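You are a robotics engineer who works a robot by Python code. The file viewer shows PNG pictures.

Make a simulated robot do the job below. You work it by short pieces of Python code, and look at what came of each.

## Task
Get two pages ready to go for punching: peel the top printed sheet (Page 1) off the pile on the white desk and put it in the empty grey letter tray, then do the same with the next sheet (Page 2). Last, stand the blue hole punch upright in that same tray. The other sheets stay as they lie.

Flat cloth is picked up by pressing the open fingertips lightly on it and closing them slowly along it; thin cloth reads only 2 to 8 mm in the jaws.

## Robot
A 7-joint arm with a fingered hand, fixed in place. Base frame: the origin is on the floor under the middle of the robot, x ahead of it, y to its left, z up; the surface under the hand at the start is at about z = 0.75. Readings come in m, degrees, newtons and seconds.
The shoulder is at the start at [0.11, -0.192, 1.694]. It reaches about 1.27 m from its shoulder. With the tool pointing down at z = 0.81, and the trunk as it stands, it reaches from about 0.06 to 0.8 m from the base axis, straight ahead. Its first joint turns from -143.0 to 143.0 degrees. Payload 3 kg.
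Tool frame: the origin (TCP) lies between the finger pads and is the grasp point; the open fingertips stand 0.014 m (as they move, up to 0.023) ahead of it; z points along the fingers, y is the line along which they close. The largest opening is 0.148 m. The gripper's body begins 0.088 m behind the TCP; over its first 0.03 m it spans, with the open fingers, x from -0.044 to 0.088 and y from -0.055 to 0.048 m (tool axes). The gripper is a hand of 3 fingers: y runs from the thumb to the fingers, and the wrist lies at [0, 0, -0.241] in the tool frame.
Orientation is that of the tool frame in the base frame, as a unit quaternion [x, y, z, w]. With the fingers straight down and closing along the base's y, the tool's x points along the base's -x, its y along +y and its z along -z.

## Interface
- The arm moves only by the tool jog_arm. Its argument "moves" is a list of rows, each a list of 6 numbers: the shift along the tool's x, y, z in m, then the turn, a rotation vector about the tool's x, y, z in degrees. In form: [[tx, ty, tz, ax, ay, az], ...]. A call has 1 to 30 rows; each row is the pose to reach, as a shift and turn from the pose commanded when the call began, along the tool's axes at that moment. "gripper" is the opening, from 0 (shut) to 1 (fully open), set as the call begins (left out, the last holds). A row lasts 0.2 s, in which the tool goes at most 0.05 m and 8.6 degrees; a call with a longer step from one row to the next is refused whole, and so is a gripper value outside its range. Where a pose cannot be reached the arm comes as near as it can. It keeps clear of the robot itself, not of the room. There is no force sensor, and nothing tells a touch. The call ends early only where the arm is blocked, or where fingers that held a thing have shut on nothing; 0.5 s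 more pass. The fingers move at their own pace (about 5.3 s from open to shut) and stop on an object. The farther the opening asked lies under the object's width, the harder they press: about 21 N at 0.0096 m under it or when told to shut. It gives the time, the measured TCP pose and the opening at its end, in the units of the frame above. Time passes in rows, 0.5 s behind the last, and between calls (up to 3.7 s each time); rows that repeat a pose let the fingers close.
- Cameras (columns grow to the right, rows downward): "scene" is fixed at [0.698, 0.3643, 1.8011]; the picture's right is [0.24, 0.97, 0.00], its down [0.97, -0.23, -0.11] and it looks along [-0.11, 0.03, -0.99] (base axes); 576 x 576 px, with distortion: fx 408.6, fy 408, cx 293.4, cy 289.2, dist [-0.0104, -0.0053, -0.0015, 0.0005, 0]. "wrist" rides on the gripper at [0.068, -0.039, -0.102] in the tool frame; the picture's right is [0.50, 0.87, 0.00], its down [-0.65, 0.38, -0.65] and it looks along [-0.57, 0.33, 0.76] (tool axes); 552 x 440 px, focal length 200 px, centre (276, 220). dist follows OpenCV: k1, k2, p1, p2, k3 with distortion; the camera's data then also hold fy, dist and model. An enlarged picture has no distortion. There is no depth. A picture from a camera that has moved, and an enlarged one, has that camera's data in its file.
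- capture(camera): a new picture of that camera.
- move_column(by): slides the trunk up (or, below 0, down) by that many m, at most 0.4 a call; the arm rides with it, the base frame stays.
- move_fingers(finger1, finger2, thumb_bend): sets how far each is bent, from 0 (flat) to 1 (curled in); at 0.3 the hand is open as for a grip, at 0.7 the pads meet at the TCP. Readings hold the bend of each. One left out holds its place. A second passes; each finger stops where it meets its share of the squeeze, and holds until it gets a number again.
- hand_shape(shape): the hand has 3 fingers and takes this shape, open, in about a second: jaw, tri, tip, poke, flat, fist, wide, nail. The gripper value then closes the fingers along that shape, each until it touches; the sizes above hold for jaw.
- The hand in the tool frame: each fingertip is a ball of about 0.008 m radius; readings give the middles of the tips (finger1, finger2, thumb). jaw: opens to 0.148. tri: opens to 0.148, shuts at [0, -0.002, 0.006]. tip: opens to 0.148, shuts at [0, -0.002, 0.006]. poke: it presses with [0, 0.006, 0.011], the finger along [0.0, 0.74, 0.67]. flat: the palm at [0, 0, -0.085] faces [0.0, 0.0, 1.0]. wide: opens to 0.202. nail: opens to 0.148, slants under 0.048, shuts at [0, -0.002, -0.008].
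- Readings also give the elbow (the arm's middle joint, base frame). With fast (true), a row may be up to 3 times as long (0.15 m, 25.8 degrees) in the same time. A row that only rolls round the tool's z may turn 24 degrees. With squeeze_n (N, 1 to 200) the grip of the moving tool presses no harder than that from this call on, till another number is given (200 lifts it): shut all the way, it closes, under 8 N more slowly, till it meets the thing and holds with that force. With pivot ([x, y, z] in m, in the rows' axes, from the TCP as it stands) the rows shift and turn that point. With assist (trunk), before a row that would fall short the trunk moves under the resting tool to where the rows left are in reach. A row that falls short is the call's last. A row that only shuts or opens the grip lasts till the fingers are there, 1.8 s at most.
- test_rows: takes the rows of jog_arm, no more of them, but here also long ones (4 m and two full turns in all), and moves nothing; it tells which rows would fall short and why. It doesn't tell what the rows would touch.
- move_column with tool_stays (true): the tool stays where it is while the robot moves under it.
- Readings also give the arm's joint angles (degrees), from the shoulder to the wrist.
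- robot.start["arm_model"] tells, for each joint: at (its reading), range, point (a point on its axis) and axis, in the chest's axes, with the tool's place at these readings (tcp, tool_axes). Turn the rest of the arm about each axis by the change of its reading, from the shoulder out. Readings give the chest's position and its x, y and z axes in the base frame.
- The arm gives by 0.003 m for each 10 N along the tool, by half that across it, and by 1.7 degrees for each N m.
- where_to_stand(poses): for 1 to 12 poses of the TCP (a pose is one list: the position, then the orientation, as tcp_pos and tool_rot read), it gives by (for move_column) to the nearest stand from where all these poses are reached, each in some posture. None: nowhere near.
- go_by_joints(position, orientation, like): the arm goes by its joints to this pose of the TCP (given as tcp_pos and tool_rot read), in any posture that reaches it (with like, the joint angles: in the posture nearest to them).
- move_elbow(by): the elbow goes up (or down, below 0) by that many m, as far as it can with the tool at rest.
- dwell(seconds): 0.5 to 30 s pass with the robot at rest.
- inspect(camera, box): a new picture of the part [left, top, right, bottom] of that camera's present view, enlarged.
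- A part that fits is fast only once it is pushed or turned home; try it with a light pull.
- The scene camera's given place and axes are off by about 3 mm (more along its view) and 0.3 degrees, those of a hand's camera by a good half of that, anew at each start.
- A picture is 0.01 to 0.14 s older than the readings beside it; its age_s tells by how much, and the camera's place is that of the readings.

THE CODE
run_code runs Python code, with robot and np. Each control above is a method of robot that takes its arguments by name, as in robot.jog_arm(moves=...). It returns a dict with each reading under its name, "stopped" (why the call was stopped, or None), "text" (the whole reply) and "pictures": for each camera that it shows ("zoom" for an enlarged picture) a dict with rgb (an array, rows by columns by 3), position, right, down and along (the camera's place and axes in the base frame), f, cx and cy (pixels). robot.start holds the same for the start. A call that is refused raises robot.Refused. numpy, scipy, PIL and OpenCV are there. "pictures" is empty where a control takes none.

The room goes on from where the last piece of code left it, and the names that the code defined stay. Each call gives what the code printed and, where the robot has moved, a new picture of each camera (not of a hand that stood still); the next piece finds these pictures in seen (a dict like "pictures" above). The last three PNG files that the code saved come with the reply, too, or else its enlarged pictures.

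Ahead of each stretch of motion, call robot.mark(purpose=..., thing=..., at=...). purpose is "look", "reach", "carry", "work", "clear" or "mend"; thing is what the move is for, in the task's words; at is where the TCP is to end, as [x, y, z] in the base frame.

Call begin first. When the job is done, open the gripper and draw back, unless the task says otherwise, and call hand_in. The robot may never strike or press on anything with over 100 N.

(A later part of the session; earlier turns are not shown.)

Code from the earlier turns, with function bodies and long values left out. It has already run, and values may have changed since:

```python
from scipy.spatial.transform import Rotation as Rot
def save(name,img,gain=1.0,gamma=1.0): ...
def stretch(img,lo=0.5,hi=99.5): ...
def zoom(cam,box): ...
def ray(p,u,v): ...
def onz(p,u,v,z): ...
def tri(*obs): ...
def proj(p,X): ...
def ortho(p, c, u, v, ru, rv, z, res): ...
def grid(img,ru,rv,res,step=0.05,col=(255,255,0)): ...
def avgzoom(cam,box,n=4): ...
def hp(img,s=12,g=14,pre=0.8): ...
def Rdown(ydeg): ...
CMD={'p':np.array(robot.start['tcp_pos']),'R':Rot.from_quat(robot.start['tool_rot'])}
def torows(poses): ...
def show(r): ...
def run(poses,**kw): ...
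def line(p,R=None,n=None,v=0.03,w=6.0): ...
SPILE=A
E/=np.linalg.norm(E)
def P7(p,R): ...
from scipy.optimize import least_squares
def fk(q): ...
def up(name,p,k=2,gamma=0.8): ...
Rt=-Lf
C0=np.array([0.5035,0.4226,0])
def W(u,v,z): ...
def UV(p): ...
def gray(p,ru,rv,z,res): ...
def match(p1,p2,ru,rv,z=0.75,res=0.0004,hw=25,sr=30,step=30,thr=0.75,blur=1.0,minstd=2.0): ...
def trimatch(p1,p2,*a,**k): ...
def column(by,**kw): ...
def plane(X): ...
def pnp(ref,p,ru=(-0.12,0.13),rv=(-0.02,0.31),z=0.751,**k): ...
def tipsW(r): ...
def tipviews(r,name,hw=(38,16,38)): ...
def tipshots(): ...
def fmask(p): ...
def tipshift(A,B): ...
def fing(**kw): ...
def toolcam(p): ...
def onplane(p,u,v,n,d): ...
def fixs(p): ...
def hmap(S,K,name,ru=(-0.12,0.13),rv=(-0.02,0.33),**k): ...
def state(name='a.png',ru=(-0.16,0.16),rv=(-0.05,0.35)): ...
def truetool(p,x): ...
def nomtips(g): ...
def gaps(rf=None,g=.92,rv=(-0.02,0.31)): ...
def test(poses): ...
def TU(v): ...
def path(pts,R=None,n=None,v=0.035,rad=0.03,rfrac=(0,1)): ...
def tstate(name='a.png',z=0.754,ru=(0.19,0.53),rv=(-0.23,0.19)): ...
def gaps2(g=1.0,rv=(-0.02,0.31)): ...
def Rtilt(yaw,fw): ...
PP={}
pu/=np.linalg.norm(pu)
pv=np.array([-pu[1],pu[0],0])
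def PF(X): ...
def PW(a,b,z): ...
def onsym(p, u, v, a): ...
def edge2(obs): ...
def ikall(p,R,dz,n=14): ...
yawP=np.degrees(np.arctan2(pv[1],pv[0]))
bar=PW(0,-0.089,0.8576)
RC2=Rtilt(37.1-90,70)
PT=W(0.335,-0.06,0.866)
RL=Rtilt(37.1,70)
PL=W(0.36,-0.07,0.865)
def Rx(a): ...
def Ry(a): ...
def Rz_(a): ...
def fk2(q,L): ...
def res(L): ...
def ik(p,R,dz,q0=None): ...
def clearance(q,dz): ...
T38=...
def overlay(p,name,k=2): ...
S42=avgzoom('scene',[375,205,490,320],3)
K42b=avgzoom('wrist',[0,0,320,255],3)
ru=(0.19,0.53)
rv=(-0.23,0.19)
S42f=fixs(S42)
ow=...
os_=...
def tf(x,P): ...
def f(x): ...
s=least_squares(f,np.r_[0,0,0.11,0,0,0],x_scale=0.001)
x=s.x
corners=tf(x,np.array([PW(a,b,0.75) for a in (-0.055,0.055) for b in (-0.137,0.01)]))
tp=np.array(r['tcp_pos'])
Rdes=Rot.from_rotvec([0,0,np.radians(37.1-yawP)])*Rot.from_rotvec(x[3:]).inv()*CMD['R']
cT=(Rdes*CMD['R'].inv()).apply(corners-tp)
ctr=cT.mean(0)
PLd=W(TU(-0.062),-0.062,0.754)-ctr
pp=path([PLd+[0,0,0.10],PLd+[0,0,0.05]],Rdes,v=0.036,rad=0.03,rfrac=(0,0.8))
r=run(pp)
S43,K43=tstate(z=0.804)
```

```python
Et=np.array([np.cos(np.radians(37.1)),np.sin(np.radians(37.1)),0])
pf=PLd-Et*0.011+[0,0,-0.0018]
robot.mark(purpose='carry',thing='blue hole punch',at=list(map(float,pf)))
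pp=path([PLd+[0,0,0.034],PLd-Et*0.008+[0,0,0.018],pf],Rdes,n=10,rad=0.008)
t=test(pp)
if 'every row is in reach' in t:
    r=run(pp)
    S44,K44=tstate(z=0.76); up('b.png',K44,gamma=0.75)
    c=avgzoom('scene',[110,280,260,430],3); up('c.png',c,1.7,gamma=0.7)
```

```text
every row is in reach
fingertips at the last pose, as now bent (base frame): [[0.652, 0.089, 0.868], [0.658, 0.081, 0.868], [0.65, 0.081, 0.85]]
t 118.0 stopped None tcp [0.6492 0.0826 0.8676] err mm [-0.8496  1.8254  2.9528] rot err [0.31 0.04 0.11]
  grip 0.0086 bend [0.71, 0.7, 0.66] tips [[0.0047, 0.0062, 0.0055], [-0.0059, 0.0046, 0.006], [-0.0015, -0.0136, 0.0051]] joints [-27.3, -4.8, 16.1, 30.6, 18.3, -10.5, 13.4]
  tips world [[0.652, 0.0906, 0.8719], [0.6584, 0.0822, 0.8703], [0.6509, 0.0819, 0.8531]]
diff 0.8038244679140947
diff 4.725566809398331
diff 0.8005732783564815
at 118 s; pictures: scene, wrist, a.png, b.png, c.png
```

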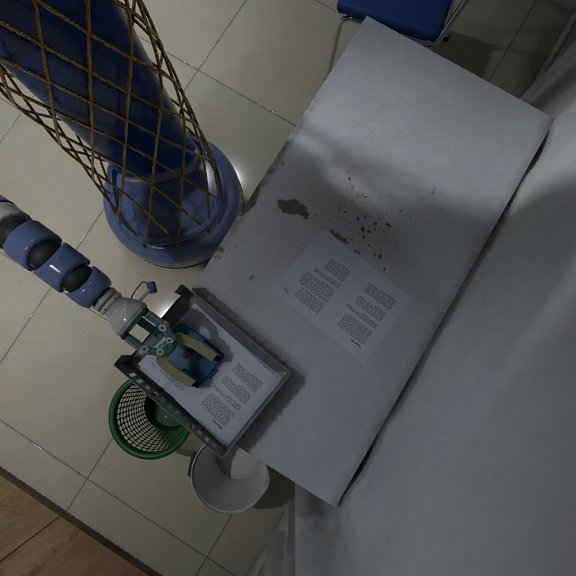

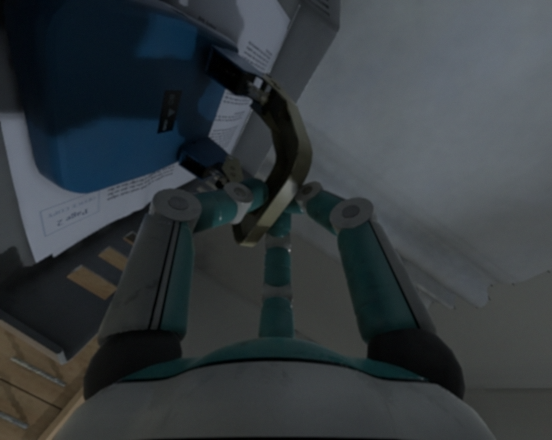

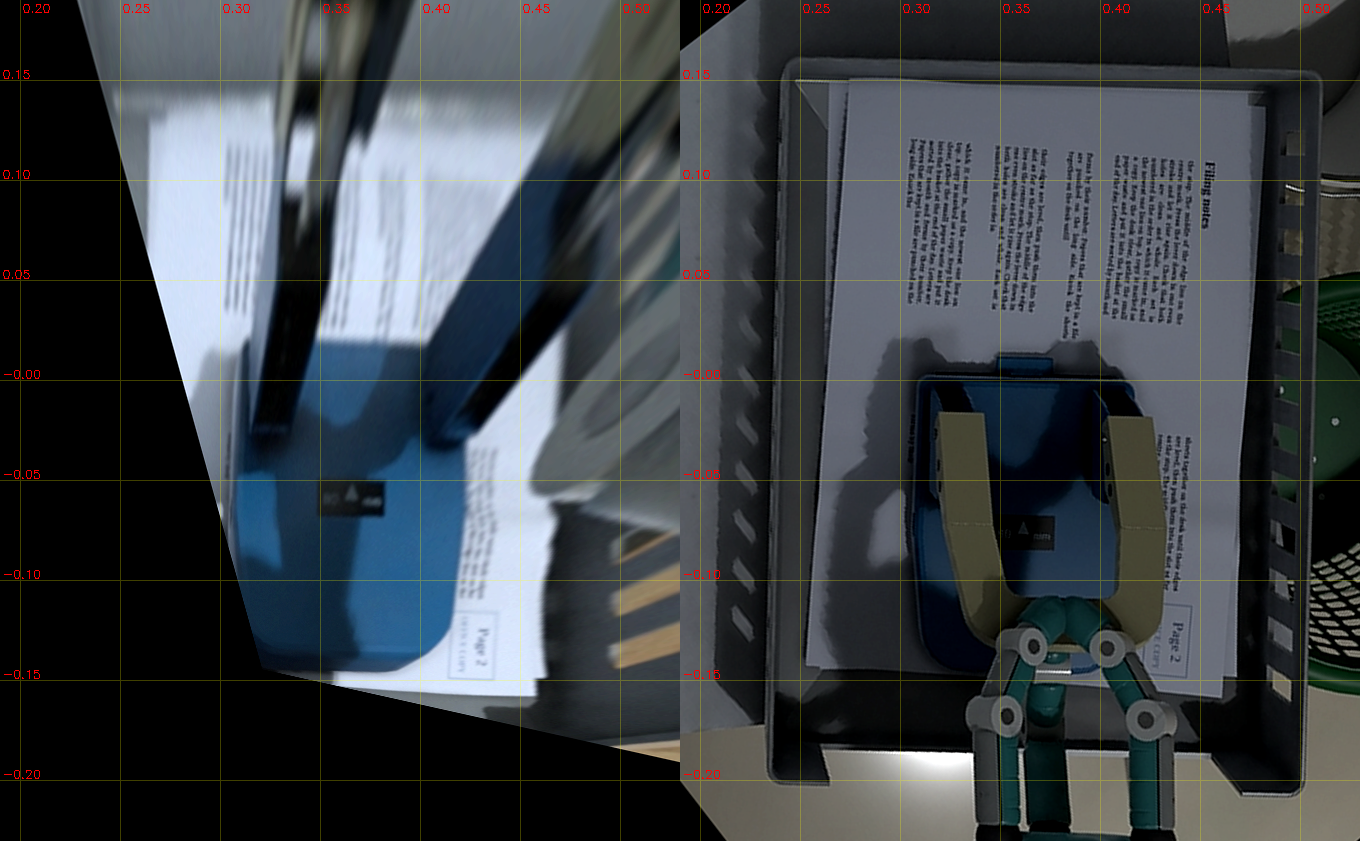

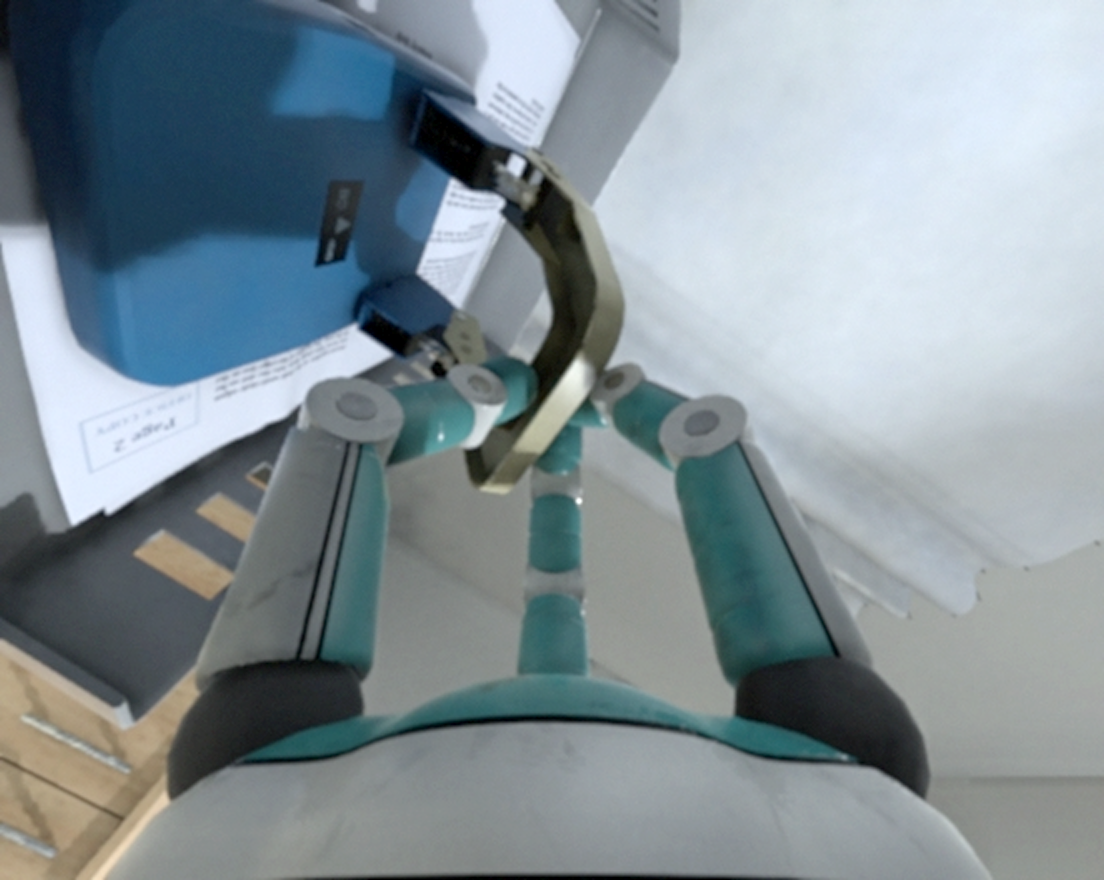

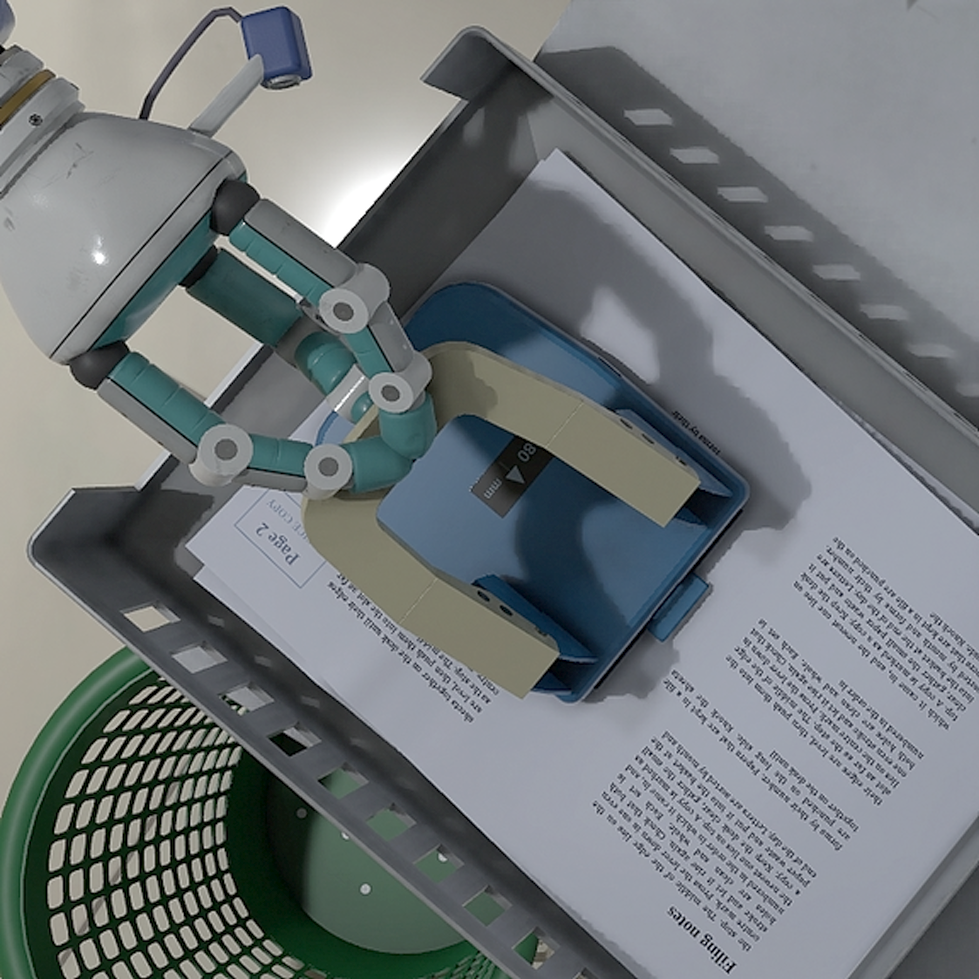

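```python
p0=CMD['p']+[0,0,-0.0012]; back=-Rdes.apply([0,0,1]); pend=p0+back*0.11+[0,0,0.045]
robot.mark(purpose='clear',thing='blue hole punch',at=list(map(float,pend)))
rows=[(p0,Rdes)]*9+[(p0+back*d+[0,0,h],Rdes) for d,h in ((0.004,0),(0.013,0),(0.027,0),(0.044,0.002),(0.063,0.01),(0.081,0.021),(0.096,0.033),(0.106,0.042),(0.11,0.045))]
t=test(rows)
if 'every row is in reach' in t:
    r=run(rows,gripper=1.0)
    S45,K45=tstate(z=0.756); up('b.png',K45,gamma=0.75)
    SF=avgzoom('scene',[262,215,420,373],4)
    ru=(-0.16,0.16); rv=(-0.05,0.33)
    save('c.png',np.hstack([grid(stretch(ortho(fixs(p),C0,Rt,E,ru,rv,.751,0.0005),10,99.9),ru,rv,0.0005) for p in (SPILE,SF)]))
```

```text
would fall short: row 17, 18 (row 17: joint 4 at its end (1 is at the shoulder); short by 0.012 m and 0.0 degrees; the last pose is in reach with the trunk moved by 0.05 m; with assist the robot looks for a place from which the rows are in reach)
fingertips at the last pose, as now bent (base frame): [[0.568, 0.026, 0.945], [0.574, 0.018, 0.944], [0.566, 0.019, 0.926]]
at 118 s; pictures: scene, wrist
```

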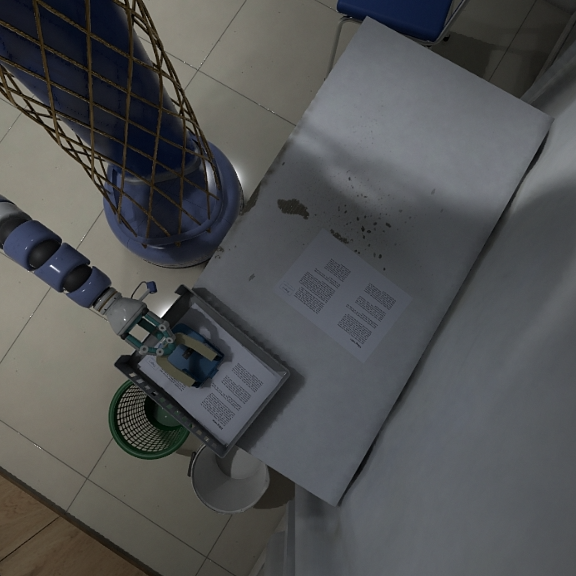

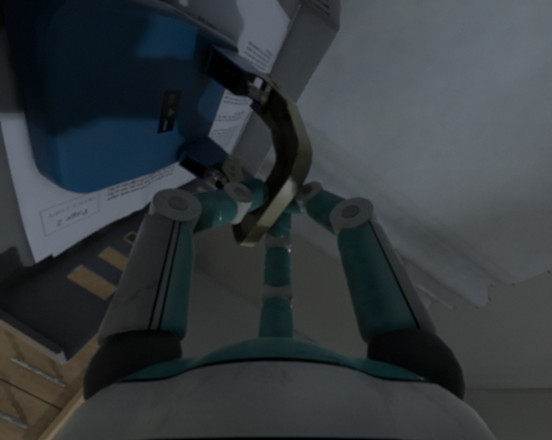

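```python
pend=p0+back*0.09
robot.mark(purpose='clear',thing='blue hole punch',at=list(map(float,pend+[0,0,0.12])))
rows=[(p0,Rdes)]*9+[(p0+back*d,Rdes) for d in (0.004,0.013,0.027,0.045,0.063,0.077,0.086,0.09)]
t=test(rows)
if 'every row is in reach' in t:
    r=run(rows,gripper=1.0)
    if not r['stopped']: r=column(0.12)
    S45,K45=tstate(z=0.756); up('b.png',S45,1.7,gamma=0.7)
    SF=avgzoom('scene',[262,215,420,373],4)
    ru=(-0.16,0.16); rv=(-0.05,0.33)
    save('c.png',np.hstack([grid(stretch(ortho(fixs(p),C0,Rt,E,ru,rv,.751,0.0005),10,99.9),ru,rv,0.0005) for p in (SPILE,SF)]))
```

```text
every row is in reach
fingertips at the last pose, as now bent (base frame): [[0.583, 0.038, 0.894], [0.589, 0.03, 0.893], [0.582, 0.03, 0.875]]
t 121.7 stopped None tcp [0.5805 0.0296 0.8912] err mm [-0.6932  0.2779  1.0801] rot err [ 0.13  0.1  -0.09]
  grip 0.147 bend [0.3, 0.3, 0.3] tips [[0.0706, 0.0406, 0.0061], [-0.0713, 0.041, 0.0059], [-0.0007, -0.0819, 0.0064]] joints [-14.2, -8.2, 21.2, 34.5, 23.3, -10.4, 15.5]
  tips world [[0.5523, 0.097, 0.9276], [0.6373, -0.0165, 0.9292], [0.5668, 0.0176, 0.8111]]
t 123.9 stopped None tcp [0.5795 0.0298 1.0105] err mm [-1.6932  0.4779  0.3801] rot err [0.08 0.16 0.09]
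  grip 0.147 bend [0.3, 0.3, 0.3] tips [[0.0706, 0.0406, 0.0061], [-0.0713, 0.041, 0.0059], [-0.0007, -0.0819, 0.0064]] joints [-14.5, -8.2, 21.7, 34.5, 22.6, -10.3, 17.1]
  tips world [[0.5511, 0.0972, 1.0469], [0.6365, -0.0161, 1.0484], [0.5657, 0.0177, 0.9304]]
diff 0.8008344987782922
diff 1.5181255489679402
diff 0.8075358072916666
at 124 s; pictures: scene, wrist, a.png, b.png, c.png
```

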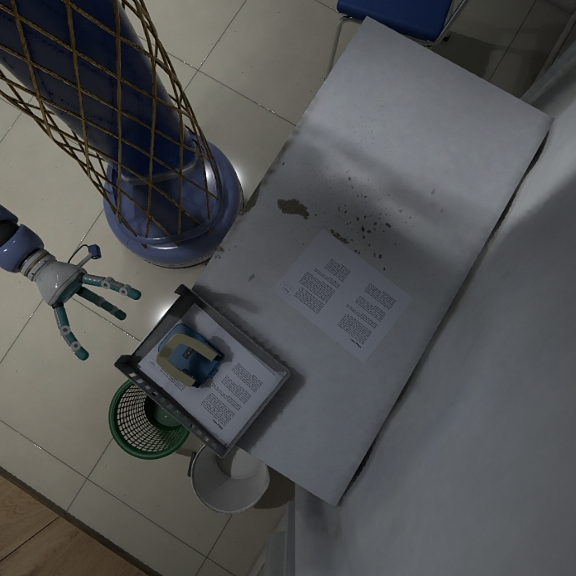

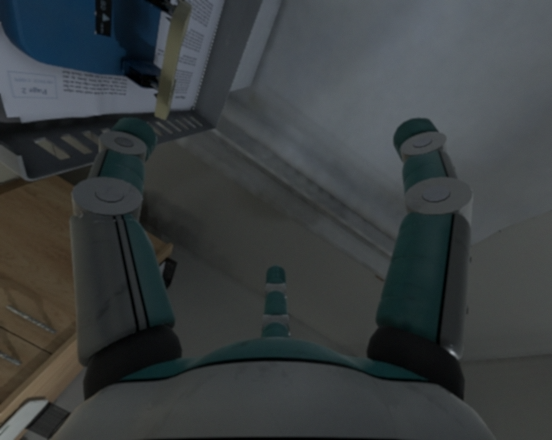

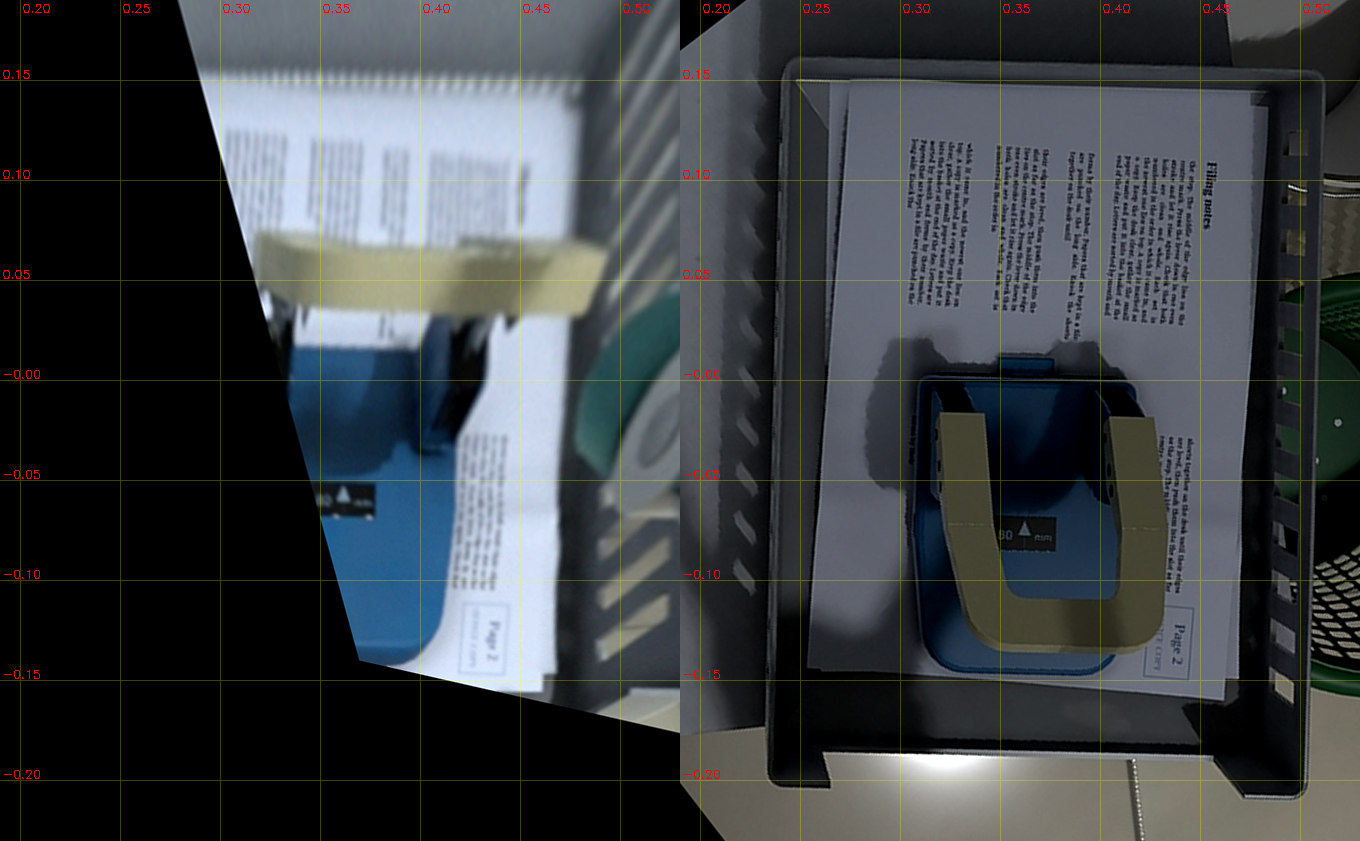

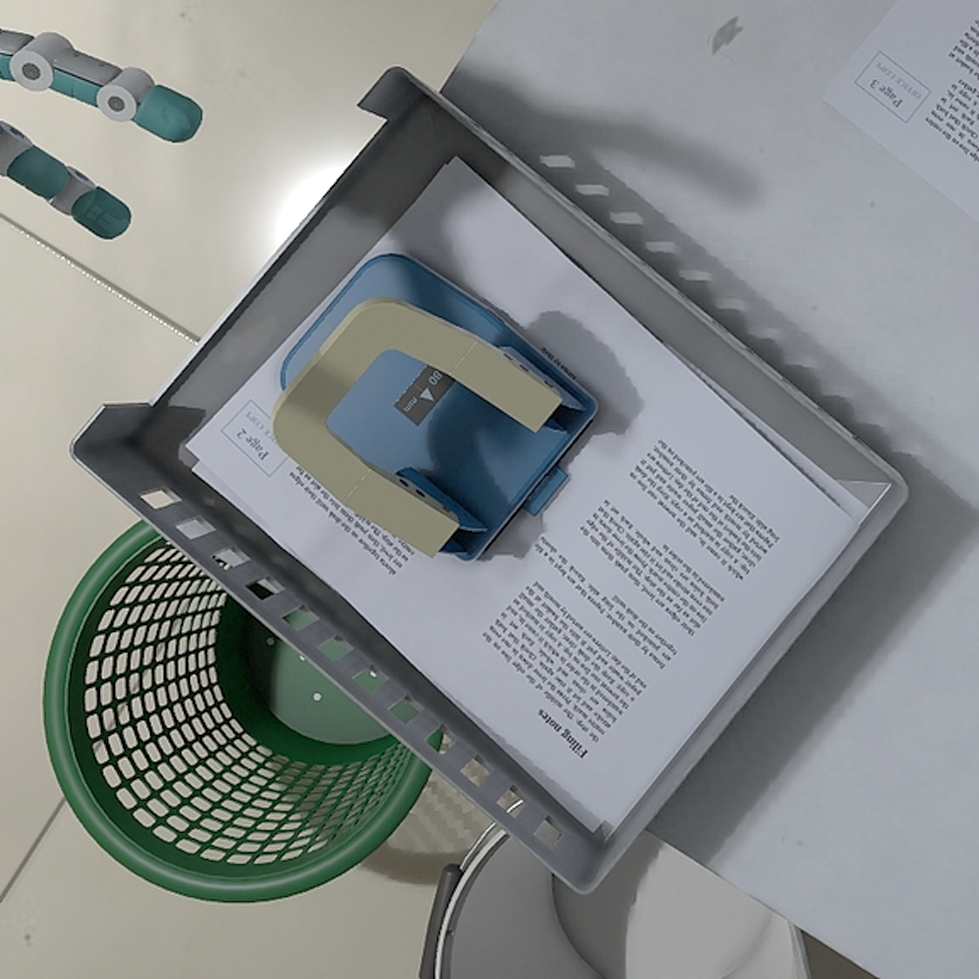

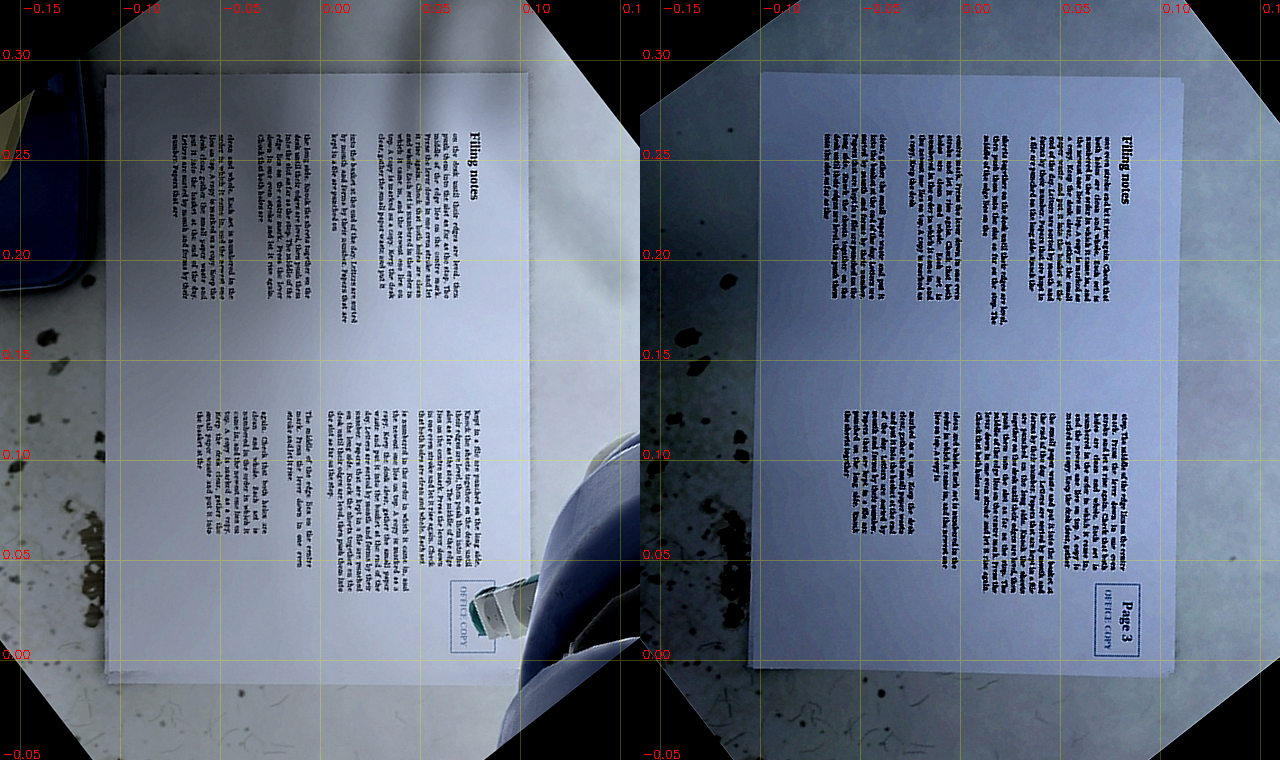

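Request:
hand_in()

```text
Handed in.
```

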